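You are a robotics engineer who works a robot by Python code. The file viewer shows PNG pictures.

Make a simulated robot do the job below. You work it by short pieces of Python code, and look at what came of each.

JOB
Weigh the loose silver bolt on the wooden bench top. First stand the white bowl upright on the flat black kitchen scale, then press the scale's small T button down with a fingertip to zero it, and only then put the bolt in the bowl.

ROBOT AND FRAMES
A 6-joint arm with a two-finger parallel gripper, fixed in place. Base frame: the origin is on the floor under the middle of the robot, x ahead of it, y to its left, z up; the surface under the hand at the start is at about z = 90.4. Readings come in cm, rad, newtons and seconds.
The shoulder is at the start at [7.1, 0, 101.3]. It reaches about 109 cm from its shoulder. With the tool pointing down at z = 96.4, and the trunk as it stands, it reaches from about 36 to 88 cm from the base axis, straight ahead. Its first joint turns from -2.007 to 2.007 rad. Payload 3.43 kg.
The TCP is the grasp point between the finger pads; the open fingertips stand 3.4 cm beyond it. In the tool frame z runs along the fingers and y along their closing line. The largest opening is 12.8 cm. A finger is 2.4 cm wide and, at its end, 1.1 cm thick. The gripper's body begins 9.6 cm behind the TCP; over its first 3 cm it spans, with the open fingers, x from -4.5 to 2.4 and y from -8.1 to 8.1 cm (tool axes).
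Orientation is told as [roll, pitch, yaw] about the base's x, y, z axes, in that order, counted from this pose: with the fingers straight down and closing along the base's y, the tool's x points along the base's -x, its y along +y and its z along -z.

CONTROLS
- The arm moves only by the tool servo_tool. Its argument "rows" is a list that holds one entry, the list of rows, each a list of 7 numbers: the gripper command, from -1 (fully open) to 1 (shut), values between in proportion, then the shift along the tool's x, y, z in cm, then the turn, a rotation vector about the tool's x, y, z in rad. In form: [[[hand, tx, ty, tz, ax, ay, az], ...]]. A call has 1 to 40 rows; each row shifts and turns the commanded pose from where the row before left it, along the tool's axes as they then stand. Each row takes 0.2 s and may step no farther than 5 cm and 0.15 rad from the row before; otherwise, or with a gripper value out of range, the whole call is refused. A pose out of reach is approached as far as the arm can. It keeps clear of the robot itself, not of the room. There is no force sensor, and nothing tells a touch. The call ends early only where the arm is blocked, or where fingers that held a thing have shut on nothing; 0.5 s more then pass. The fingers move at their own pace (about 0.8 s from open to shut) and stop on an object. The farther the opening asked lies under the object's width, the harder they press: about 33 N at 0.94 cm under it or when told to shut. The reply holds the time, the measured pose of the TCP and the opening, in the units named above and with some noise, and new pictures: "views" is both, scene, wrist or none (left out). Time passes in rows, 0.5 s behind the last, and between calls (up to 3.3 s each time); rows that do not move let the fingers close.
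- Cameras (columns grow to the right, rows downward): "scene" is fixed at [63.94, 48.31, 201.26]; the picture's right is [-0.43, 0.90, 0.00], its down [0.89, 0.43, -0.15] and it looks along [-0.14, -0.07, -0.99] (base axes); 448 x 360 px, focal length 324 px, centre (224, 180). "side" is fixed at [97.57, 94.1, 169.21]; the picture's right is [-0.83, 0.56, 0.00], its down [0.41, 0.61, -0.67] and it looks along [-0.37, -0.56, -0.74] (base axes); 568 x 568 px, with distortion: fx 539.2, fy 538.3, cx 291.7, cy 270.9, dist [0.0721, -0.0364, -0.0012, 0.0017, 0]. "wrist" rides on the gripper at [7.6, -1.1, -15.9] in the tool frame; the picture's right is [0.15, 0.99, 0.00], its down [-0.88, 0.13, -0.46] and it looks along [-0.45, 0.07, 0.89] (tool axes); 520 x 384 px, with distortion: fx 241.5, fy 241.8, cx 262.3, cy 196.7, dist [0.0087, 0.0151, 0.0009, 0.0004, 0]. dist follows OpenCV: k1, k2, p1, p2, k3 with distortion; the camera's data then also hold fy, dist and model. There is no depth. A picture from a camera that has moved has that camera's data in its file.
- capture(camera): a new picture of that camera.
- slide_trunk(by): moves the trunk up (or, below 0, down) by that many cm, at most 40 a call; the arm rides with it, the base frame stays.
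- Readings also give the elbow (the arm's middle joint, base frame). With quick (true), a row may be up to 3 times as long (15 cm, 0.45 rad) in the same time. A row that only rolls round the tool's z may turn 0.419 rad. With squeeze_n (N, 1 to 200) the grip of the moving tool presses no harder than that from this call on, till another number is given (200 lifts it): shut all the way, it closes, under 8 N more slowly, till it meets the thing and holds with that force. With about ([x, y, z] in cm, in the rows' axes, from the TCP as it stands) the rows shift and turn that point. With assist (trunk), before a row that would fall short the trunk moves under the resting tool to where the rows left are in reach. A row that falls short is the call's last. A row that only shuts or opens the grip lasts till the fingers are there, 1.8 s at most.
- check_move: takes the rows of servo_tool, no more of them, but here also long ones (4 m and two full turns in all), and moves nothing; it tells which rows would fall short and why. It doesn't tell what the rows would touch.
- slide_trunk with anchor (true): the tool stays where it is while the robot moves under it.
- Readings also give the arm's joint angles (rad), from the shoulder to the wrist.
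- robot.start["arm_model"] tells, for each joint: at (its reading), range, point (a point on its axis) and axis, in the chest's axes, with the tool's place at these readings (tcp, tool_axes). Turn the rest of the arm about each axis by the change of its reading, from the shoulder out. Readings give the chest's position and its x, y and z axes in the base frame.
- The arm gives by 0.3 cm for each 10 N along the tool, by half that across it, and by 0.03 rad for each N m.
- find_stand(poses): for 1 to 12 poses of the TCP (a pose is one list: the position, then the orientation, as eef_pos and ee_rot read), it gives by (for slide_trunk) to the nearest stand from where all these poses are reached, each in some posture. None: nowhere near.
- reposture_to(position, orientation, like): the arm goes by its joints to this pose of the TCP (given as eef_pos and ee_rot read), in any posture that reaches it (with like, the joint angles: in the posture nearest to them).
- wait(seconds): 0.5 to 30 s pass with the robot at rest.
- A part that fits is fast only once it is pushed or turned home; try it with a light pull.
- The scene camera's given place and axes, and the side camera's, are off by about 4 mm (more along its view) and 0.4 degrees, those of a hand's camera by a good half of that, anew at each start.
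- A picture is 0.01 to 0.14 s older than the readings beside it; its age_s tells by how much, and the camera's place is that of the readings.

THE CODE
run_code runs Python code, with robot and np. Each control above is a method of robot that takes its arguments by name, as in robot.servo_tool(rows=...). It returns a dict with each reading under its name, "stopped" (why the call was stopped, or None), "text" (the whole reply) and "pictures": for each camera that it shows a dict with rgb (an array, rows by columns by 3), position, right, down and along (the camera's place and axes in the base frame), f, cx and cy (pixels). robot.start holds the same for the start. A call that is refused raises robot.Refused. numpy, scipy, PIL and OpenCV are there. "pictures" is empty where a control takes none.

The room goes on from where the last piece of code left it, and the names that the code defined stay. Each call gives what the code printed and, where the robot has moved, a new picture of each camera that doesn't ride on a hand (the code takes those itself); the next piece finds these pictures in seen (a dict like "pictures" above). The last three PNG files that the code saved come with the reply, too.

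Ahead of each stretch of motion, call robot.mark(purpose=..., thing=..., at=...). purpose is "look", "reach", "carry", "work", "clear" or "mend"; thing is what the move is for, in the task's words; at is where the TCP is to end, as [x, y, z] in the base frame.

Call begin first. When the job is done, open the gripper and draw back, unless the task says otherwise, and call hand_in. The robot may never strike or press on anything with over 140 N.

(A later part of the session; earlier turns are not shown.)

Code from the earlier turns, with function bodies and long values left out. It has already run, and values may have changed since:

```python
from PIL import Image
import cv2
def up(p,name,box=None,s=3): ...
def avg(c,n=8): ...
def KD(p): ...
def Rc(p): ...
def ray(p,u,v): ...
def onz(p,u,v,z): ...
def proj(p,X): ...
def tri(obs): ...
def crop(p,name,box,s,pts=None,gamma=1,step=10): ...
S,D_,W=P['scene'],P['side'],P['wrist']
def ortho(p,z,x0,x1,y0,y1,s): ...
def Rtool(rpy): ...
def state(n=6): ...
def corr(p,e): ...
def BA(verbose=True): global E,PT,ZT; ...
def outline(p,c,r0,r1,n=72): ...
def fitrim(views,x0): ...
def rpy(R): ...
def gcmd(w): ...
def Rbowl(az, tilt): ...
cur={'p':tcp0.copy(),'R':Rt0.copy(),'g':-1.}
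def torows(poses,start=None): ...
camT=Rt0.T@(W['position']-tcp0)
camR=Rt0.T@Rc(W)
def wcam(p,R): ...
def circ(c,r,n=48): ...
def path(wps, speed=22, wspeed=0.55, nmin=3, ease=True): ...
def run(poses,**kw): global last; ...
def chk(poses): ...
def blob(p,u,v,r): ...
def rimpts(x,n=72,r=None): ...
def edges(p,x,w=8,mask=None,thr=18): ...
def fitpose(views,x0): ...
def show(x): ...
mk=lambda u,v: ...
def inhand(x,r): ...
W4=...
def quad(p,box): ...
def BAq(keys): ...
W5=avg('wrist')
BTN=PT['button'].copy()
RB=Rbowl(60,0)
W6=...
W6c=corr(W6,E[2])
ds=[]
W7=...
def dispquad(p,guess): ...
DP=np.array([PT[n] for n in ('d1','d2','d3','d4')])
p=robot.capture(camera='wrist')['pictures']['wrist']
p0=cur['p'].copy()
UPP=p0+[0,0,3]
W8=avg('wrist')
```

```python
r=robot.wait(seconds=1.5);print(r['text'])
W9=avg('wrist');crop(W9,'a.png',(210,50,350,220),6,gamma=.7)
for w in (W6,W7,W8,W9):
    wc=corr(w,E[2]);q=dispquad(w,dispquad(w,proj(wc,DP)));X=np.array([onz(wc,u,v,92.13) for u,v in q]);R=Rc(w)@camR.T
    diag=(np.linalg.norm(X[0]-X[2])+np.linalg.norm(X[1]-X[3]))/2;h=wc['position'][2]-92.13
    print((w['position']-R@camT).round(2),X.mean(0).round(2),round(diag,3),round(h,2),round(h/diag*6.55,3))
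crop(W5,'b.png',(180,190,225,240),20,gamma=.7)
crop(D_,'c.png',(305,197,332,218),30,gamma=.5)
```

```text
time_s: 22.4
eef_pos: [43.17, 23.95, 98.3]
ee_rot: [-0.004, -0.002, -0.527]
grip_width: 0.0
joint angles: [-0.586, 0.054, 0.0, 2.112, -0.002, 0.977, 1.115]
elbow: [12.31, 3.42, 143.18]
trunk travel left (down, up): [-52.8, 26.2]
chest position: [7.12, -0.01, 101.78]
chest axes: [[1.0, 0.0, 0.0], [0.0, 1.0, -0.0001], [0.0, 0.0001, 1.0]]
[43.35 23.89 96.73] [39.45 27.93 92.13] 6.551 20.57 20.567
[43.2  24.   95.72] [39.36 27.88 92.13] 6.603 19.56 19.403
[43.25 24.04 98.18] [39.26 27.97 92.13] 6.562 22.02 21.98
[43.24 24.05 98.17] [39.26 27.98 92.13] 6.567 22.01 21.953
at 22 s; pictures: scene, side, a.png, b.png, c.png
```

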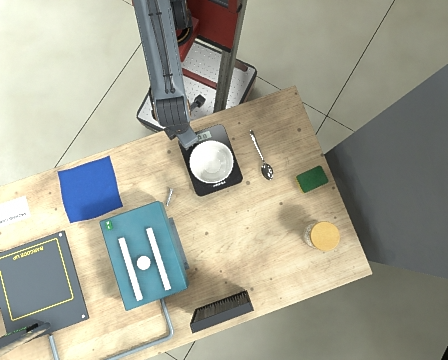

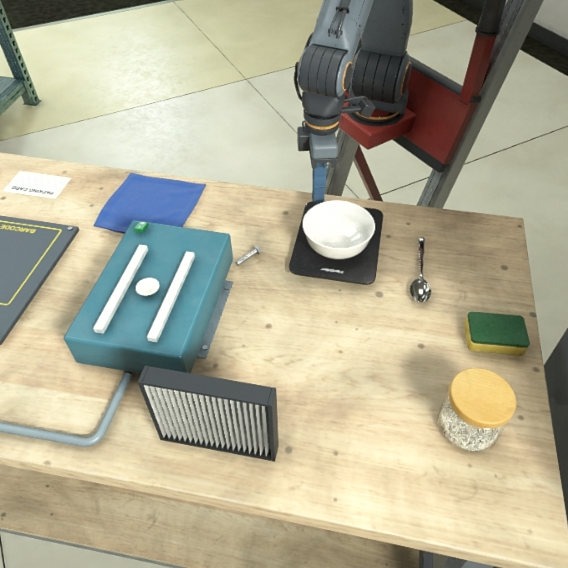

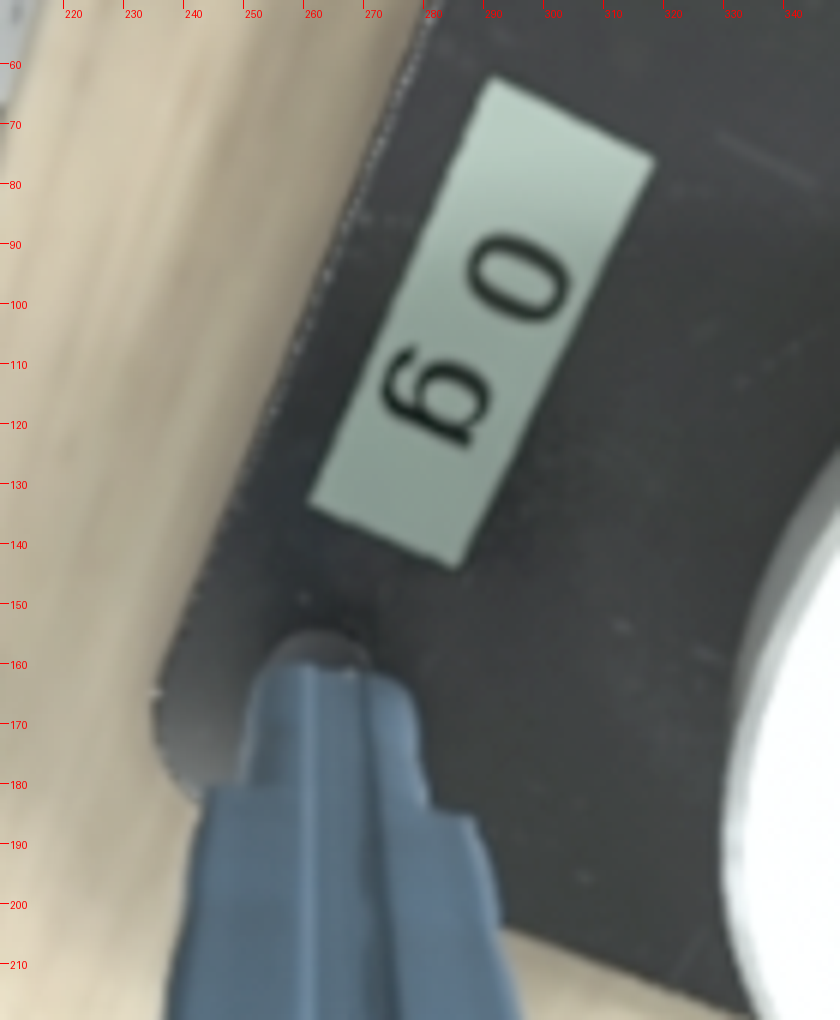

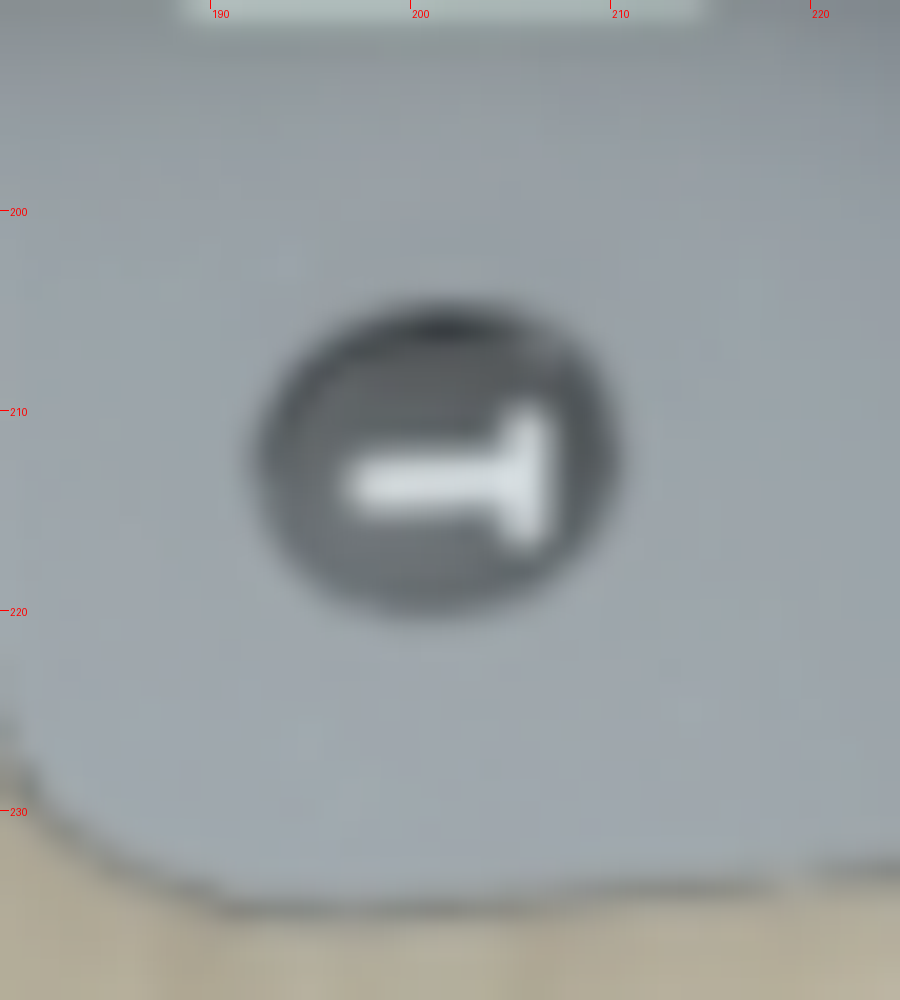

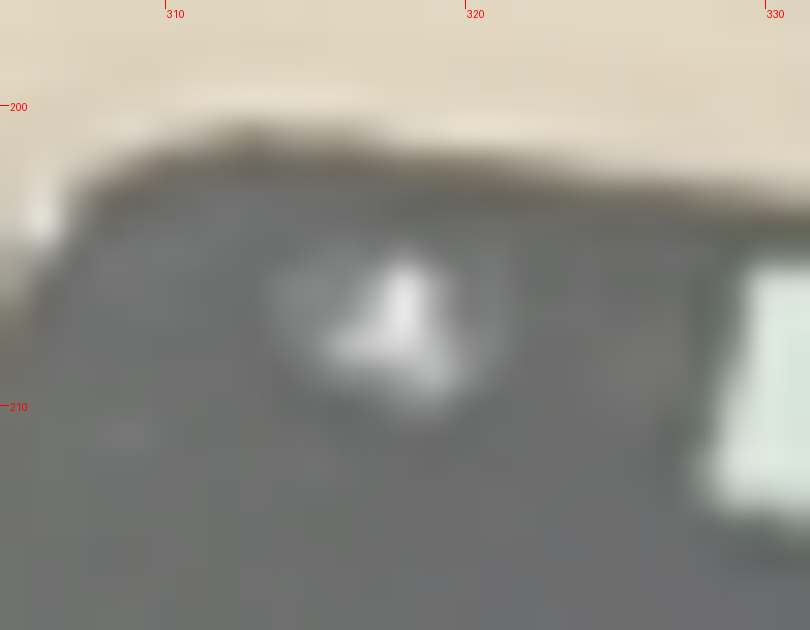

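```python
ax=PT['tip']-PT['head'];yb=np.degrees(np.arctan2(ax[1],ax[0]));ua=np.r_[ax[:2],0]/np.linalg.norm(ax[:2])
RBo=Rbowl(90+yb,0);GB=PT['head']+1.9*ua;GB[2]=90.32+3.4+.15;print(yb,GB)
pp=path([((50,23.4,101),Rbowl(75,0),gcmd(.8)),((58,25.6,100.5),Rbowl(93,0),gcmd(3)),(GB-.3*ua+[0,0,3.5],RBo,gcmd(3))],speed=[15,16,11])
t=robot.check_move(rows=[torows(pp+[(GB,RBo,0)])])['text'];print(t)
if t.startswith('every'):
    robot.mark(purpose='reach',thing='loose silver bolt',at=[float(a) for a in GB])
    run(pp)
    W10=avg('wrist');D10=avg('side');r10=last;up(W10,'a.png',None,2.4);crop(D10,'b.png',(200,190,300,290),9)
    W10c=corr(W10,E[2]);crop(W10,'c.png',(215,115,315,215),9,pts=proj(W10c,[PT['head'],PT['tip'],[*GB[:2],90.9]]))
```

```text
8.447404565228991 [62.18960707 26.81472904 93.87      ]
every row is in reach
10 rows time_s: 24.8
eef_pos: [61.96, 26.84, 97.42]
ee_rot: [-0.001, 0.007, 0.153]
grip_width: 3.05
joint angles: [-0.456, 0.447, 0.0, 1.595, 0.0, 1.107, 0.302]
elbow: [26.48, 9.74, 137.47]
joints allow a turn about the tool's z of: [2.618, -3.316]
trunk travel left (down, up): [-52.8, 26.2]
chest position: [7.12, -0.01, 101.78]
chest axes: [[1.0, 0.0, 0.0], [0.0, 1.0, -0.0001], [0.0, 0.0001, 1.0]]
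stopped None cmd [61.89 26.77 97.37] [0.    0.    0.147]
at 25 s; pictures: scene, side, a.png, b.png, c.png
```

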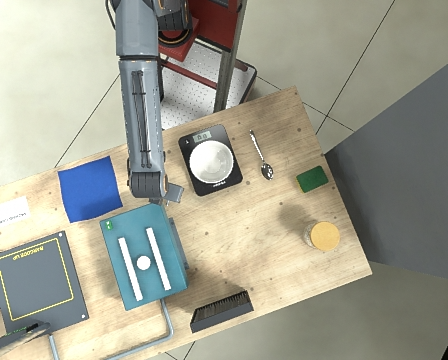

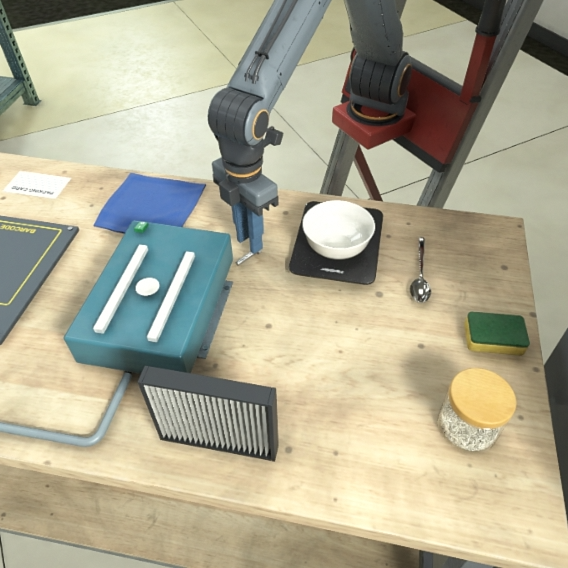

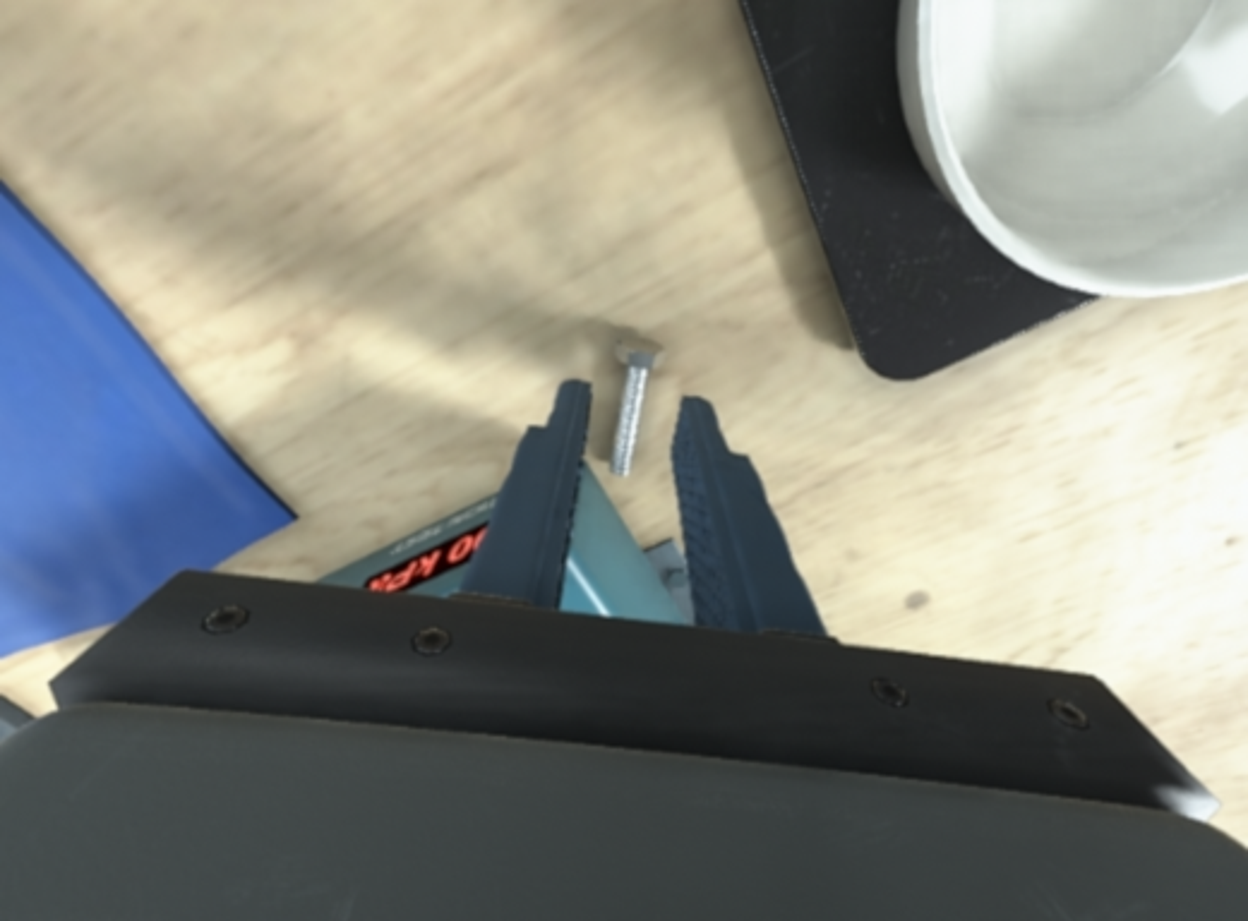

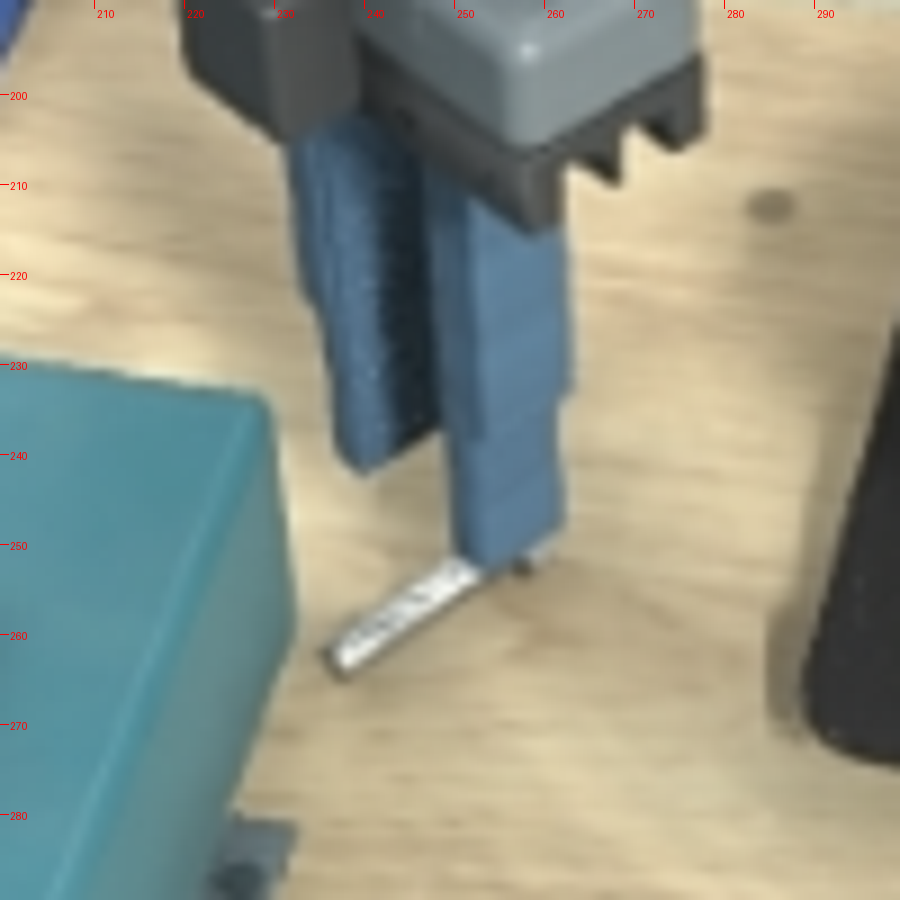

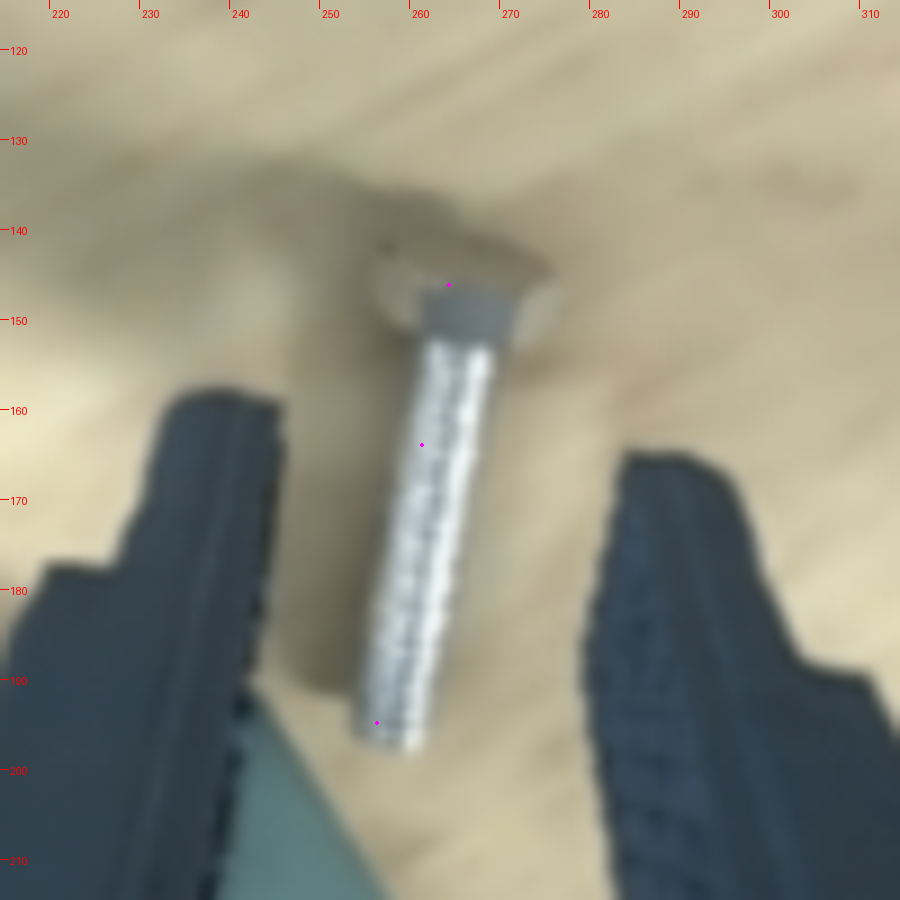

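```python
Rw=Rc(W10)@camR.T;pw=W10['position']-Rw@camT
h=onz(W10c,266,146.8,91.2);tp=onz(W10c,257.6,195.5,90.85)
ht,tt=Rw.T@(h-pw),Rw.T@(tp-pw);print(h,tp,ht,tt)
h2,t2=cur['p']+cur['R']@ht,cur['p']+cur['R']@tt
GB=h2+2.0*(t2-h2)/np.linalg.norm(t2-h2);GB[2]=94.03;print(GB)
assert np.linalg.norm(GB[:2]-[62.25,26.85])<.6
robot.mark(purpose='reach',thing='loose silver bolt',at=[float(a) for a in GB])
p0=cur['p'].copy()
run([(p0+(GB-p0)*k,RBo,gcmd(3)) for k in (.2,.55,.85,1)]+[(GB,RBo,1.)],squeeze_n=20)
W11=avg('wrist');D11=avg('side');r11=last;crop(W11,'a.png',(205,125,325,245),8);crop(D11,'b.png',(200,190,300,290),9)
```

```text
[60.35482433 26.70383273 91.2       ] [65.62422118 27.46336193 90.85      ] [1.62353193 0.06866441 6.14431781] [-3.70163902  0.02036251  6.470123  ]
[62.2540453  26.87541148 94.03      ]
5 rows time_s: 27.1
eef_pos: [62.14, 26.75, 93.88]
ee_rot: [-0.002, 0.0, 0.15]
grip_width: 0.87
joint angles: [-0.454, 0.482, 0.0, 1.628, -0.002, 1.03, 0.302]
elbow: [28.06, 10.15, 136.65]
joints allow a turn about the tool's z of: [2.618, -3.316]
trunk travel left (down, up): [-52.8, 26.2]
chest position: [7.12, -0.01, 101.78]
chest axes: [[1.0, 0.0, -0.0001], [0.0, 1.0, -0.0001], [0.0001, 0.0001, 1.0]]
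stopped None cmd [62.25 26.88 94.03] [0.    0.    0.147]
at 27 s; pictures: scene, side, a.png, b.png
```

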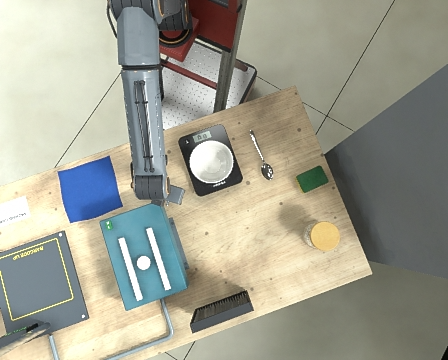

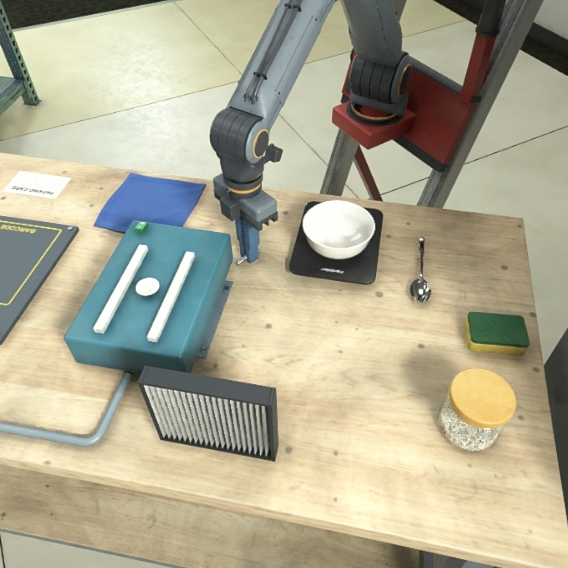

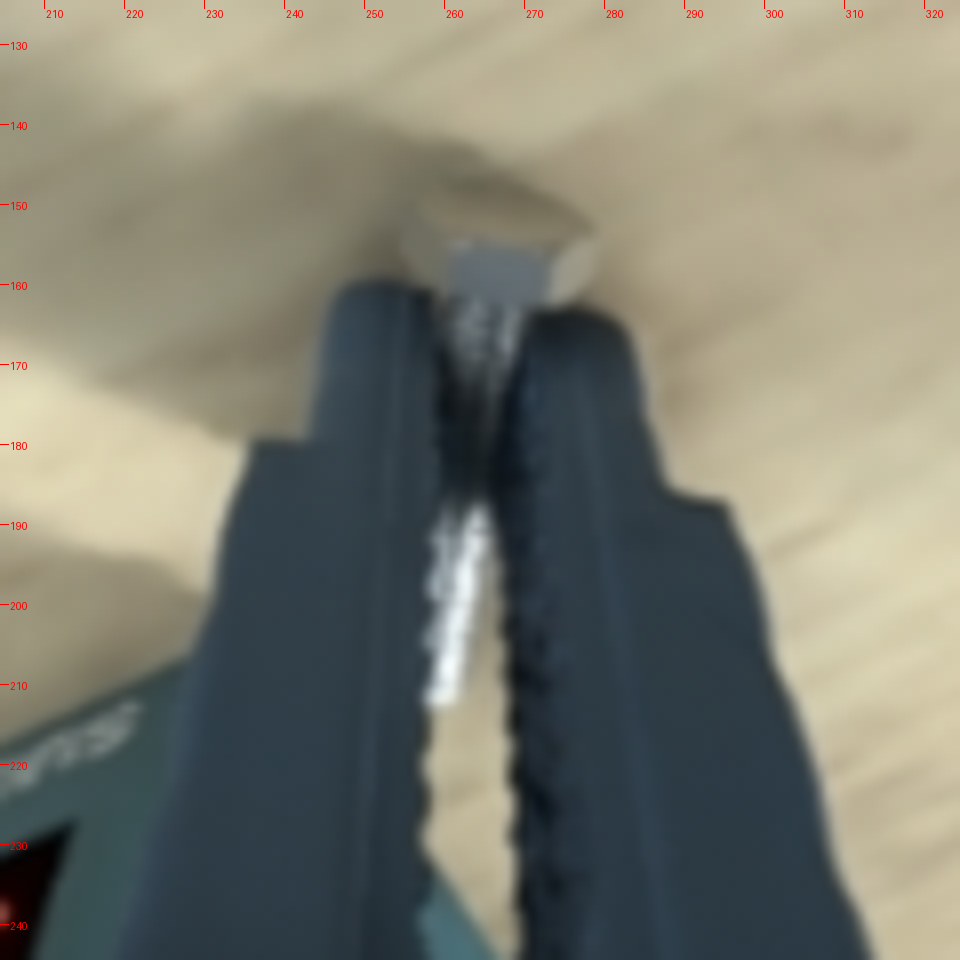

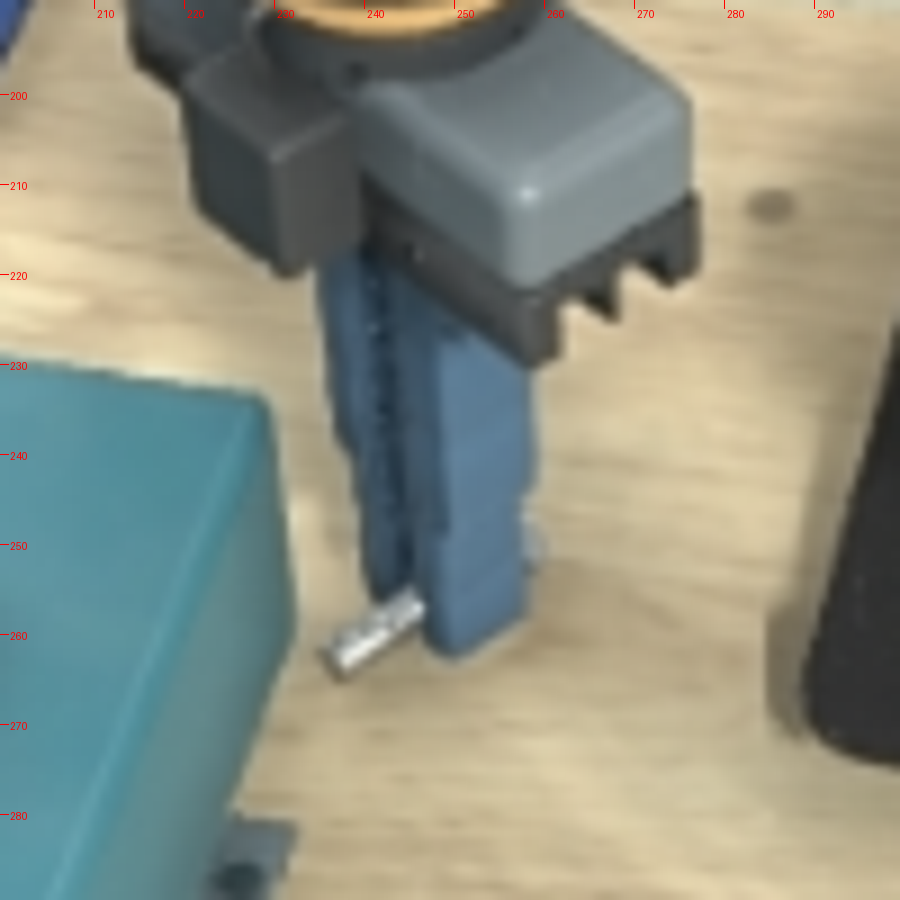

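```python
W9c=corr(W9,E[2]);x9=np.r_[46.8,35.5,98.15,0,0]
for w in (8,4): x9,e=fitpose([(W9c,edges(W9c,x9,w,lambda u,v:u>508))],x9)
show(x9)
pts=np.vstack([proj(W9c,circ([*x9[:2],z],3.1,36)) for z in (92.95,)])
crop(W9,'a.png',(345,105,455,205),9,pts=pts,gamma=3)
W5c=corr(W5,E[2]);x5=x9.copy()
for w in (8,4): x5,e=fitpose([(W5c,edges(W5c,x5,w,mk))],x5)
show(x5)
crop(W5,'b.png',(265,115,365,215),9,pts=proj(W5c,circ([*x5[:2],92.95],3.1,36)),gamma=2)
```

```text
[46.82 35.52 98.08] normal radial/tang deg -0.3 0.1
[46.88 35.53 98.02] normal radial/tang deg -0.7 0.3
at 27 s; pictures: a.png, b.png
```

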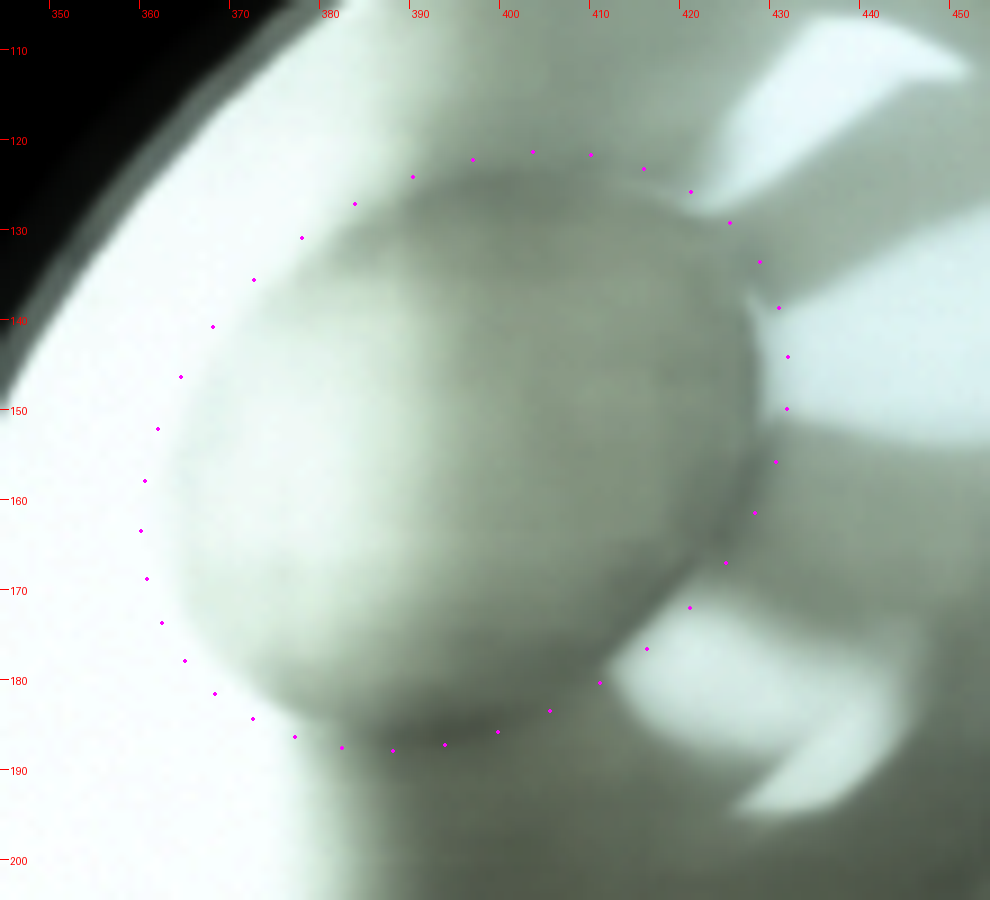

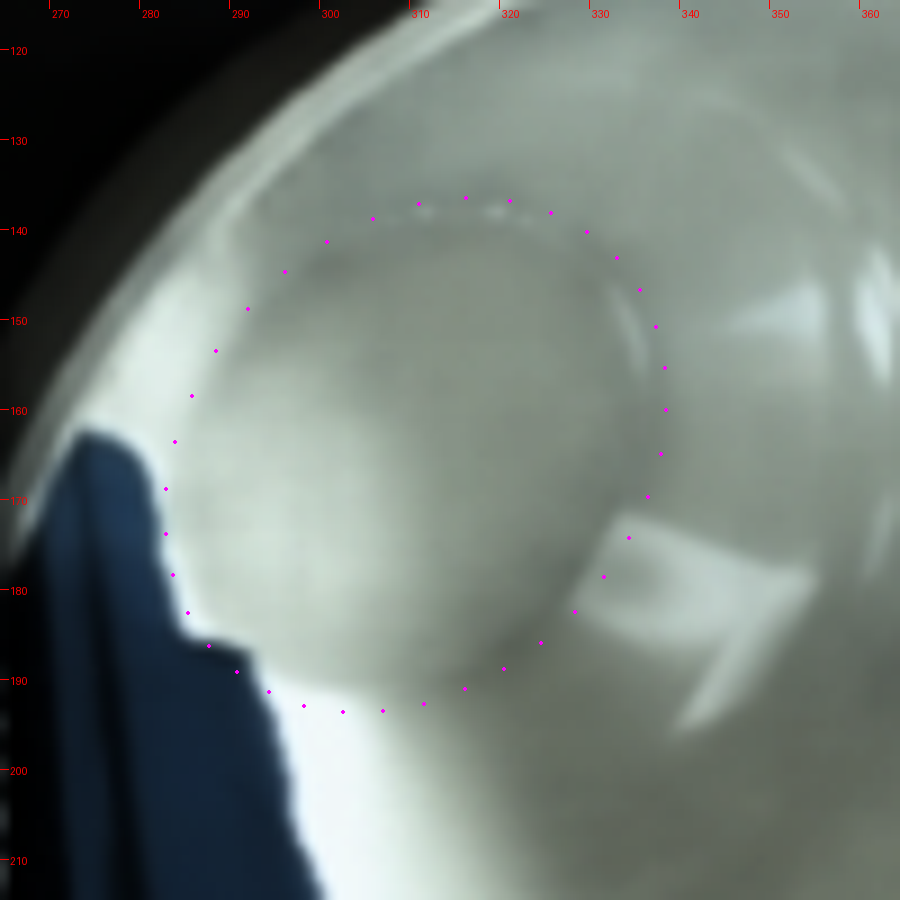

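```python
DR=np.array([46.83,35.52,96.8])-.5*ua
pp=path([(GB-.4*ua+[0,0,4.5],RBo,1),((58,29,104),RBo,1),((51,33.1,104.6),RBo,1),(DR+[.3,-.15,5.2],RBo,1),(DR+[0,0,1.2],RBo,1),(DR,RBo,1)],speed=[12,14,15,12,9,4])
print(np.array([[*p,np.linalg.norm(p[:2]-[46.83,35.52])] for p,_,_ in pp]).round(1))
t=robot.check_move(rows=[torows(pp)])['text'];print(t)
if t.startswith('every'):
    robot.mark(purpose='carry',thing='loose silver bolt',at=[float(a) for a in DR])
    run(pp)
    W12=avg('wrist');D12=avg('side');up(W12,'a.png',None,2.4);crop(D12,'b.png',(260,150,410,300),7,gamma=1.3)
```

```text
[[ 62.2  26.9  94.8  17.7]
 [ 62.1  26.8  96.5  17.6]
 [ 61.8  26.8  98.6  17.3]
 [ 60.9  27.3 101.1  16.3]
 [ 59.2  28.3 103.3  14.3]
 [ 57.3  29.4 104.1  12.2]
 [ 54.9  30.8 104.4   9.3]
 [ 52.3  32.4 104.6   6.3]
 [ 50.1  33.6 104.5   3.8]
 [ 47.9  34.7 103.5   1.4]
 [ 46.7  35.3 102.1   0.3]
 [ 46.5  35.4 100.4   0.4]
 [ 46.3  35.4  98.6   0.5]
 [ 46.3  35.4  97.5   0.5]
 [ 46.3  35.4  97.    0.5]
 [ 46.3  35.4  96.8   0.5]]
every row is in reach
16 rows time_s: 30.8
eef_pos: [46.31, 35.4, 96.7]
ee_rot: [-0.002, 0.0, 0.15]
grip_width: 0.87
joint angles: [-0.737, 0.276, 0.0, 1.868, -0.002, 1.0, 0.585]
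elbow: [18.43, 10.23, 140.75]
joints allow a turn about the tool's z of: [2.443, -3.491]
trunk travel left (down, up): [-52.8, 26.2]
chest position: [7.12, -0.01, 101.78]
chest axes: [[1.0, 0.0, 0.0], [0.0, 1.0, -0.0001], [0.0, 0.0001, 1.0]]
stopped None cmd [46.34 35.45 96.8 ] [0.    0.    0.147]
at 31 s; pictures: scene, side, a.png, b.png
```

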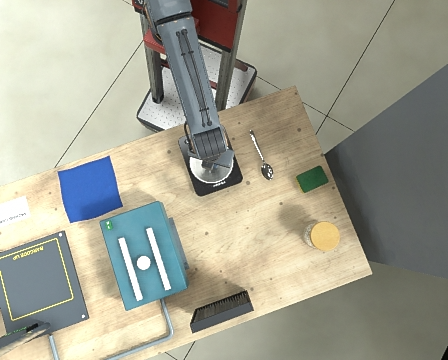

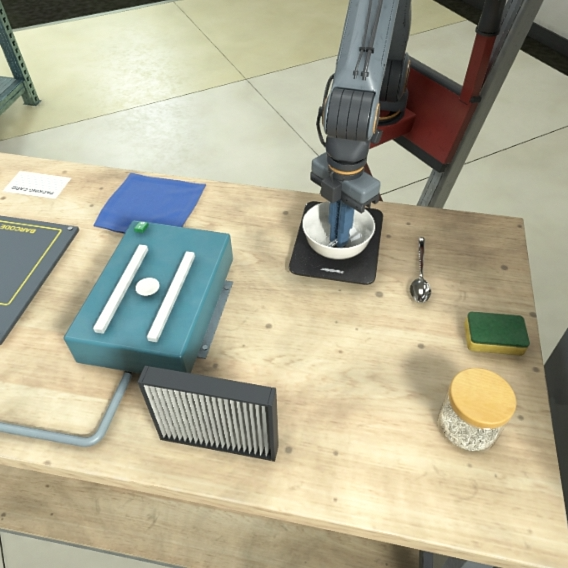

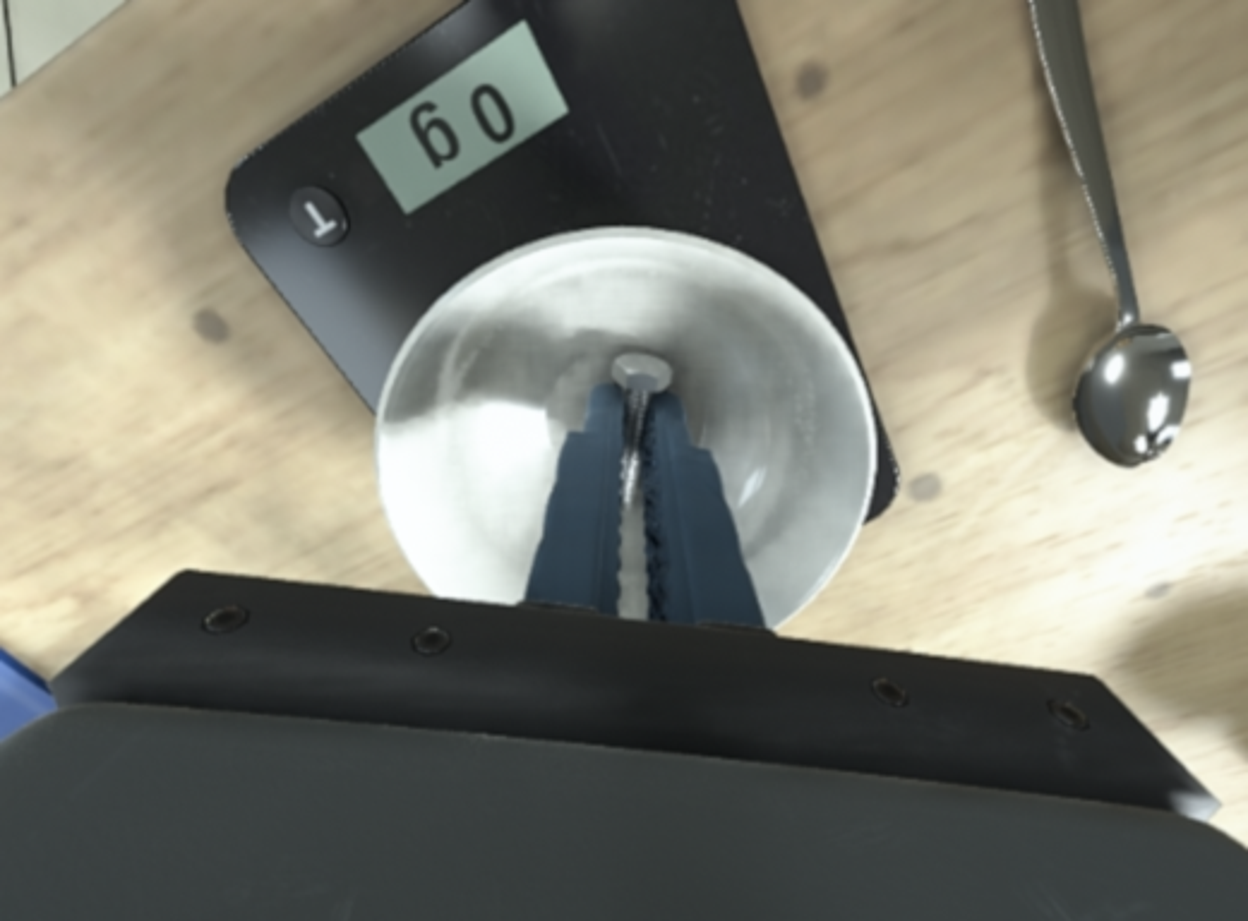

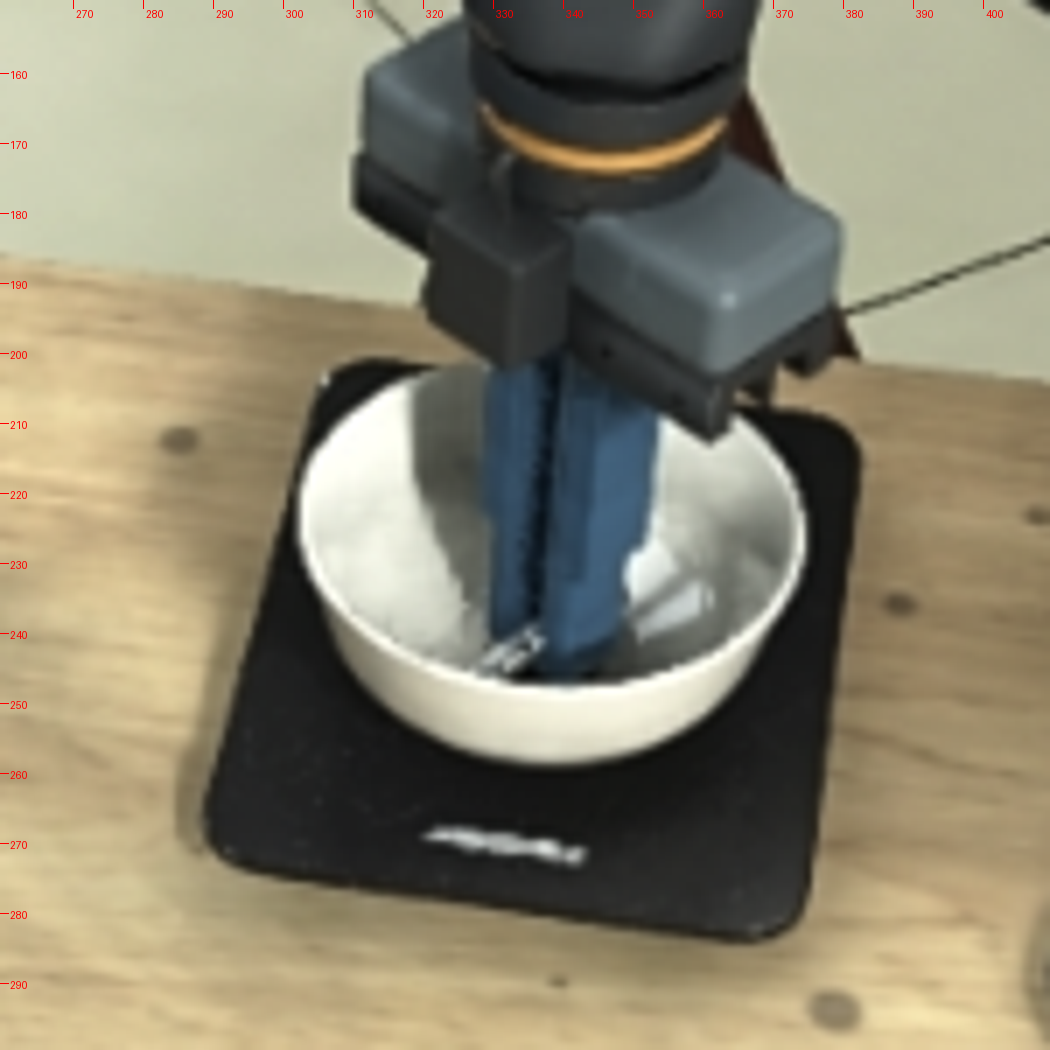

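```python
p0=cur['p'].copy();END=p0+[0,0,19]
robot.mark(purpose='clear',thing='loose silver bolt',at=[float(a) for a in END])
g=gcmd(2.7)
run([(p0,RBo,g)]+[(p0+[0,0,d],RBo,gg) for d,gg in [(.7,g),(2.5,g),(5.3,g),(8.6,g),(12,gcmd(5)),(15,gcmd(9)),(17.3,-1),(18.6,-1),(19,-1)]])
W13=avg('wrist');D13=avg('side');S13=avg('scene');up(W13,'a.png',None,2.4)
Image.fromarray(np.hstack([D_['rgb'],D13['rgb'],np.clip(np.abs(D13['rgb'].astype(int)-D_['rgb'])*2,0,255).astype(np.uint8)])).save('b.png')
```

```text
10 rows time_s: 34.2
eef_pos: [46.25, 35.54, 115.53]
ee_rot: [0.002, 0.001, 0.151]
grip_width: 12.79
joint angles: [-0.735, 0.161, 0.0, 1.552, 0.002, 1.431, 0.581]
elbow: [15.08, 7.11, 141.93]
joints allow a turn about the tool's z of: [2.269, -3.491]
trunk travel left (down, up): [-52.8, 26.2]
chest position: [7.12, -0.01, 101.78]
chest axes: [[1.0, 0.0, 0.0], [0.0, 1.0, -0.0001], [0.0, 0.0001, 1.0]]
stopped None cmd [ 46.34  35.45 115.8 ] [0.    0.    0.147]
at 34 s; pictures: scene, side, a.png, b.png
```

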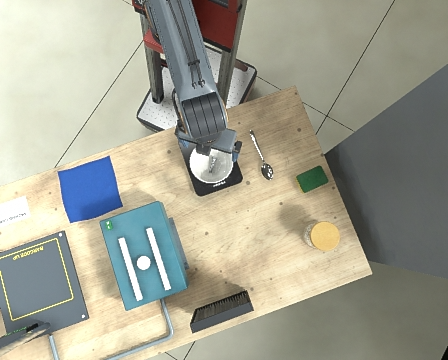

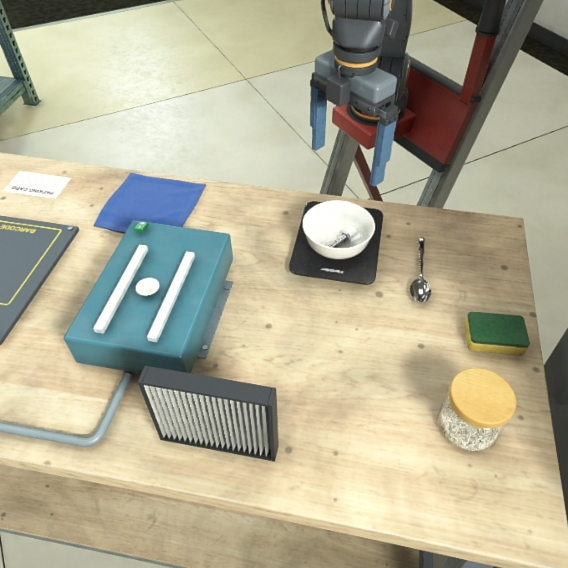

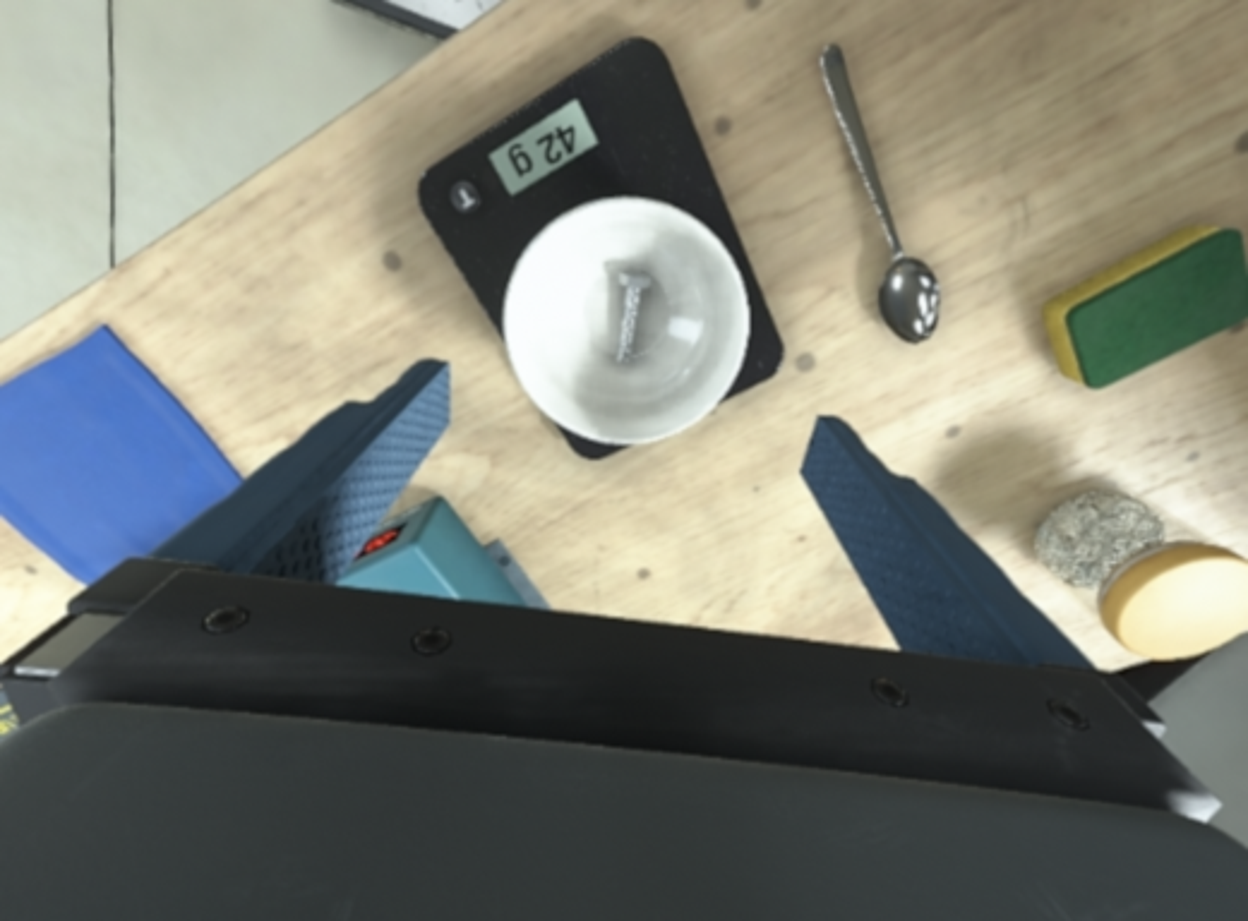

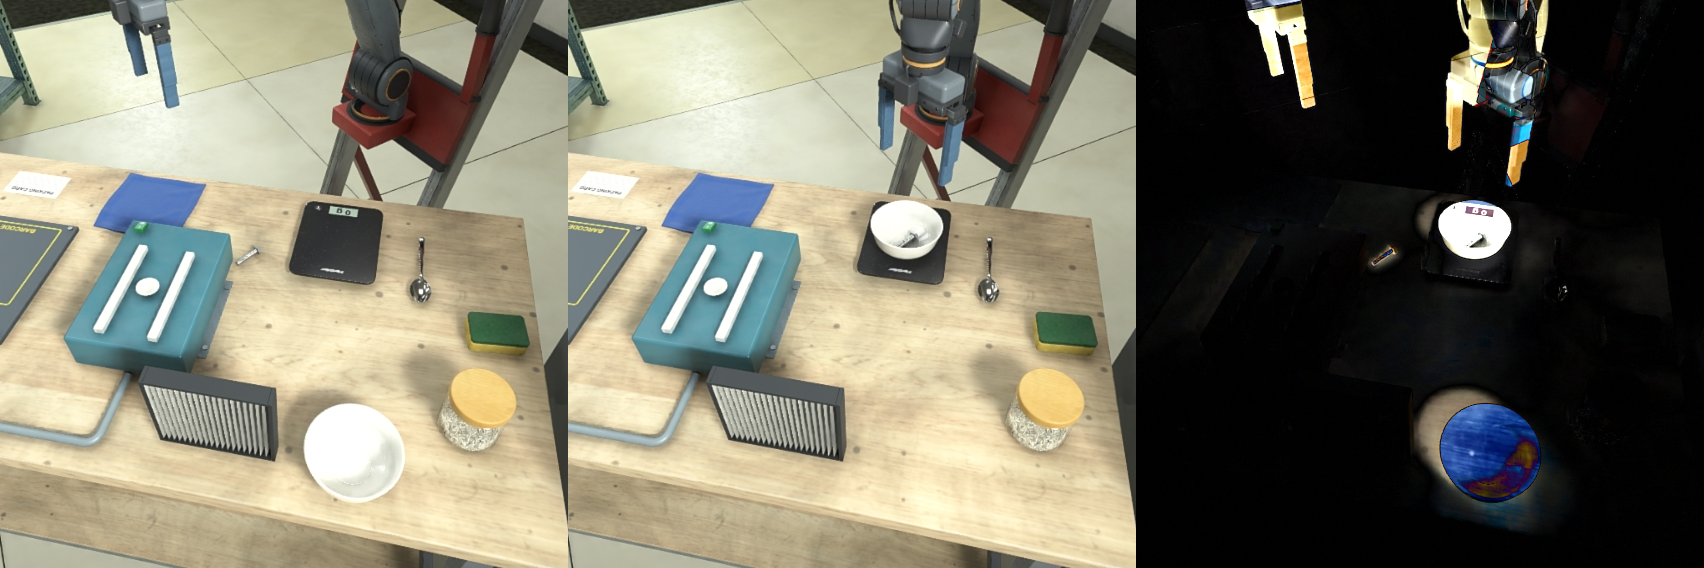

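Request:
hand_in()

```text
Handed in.
```

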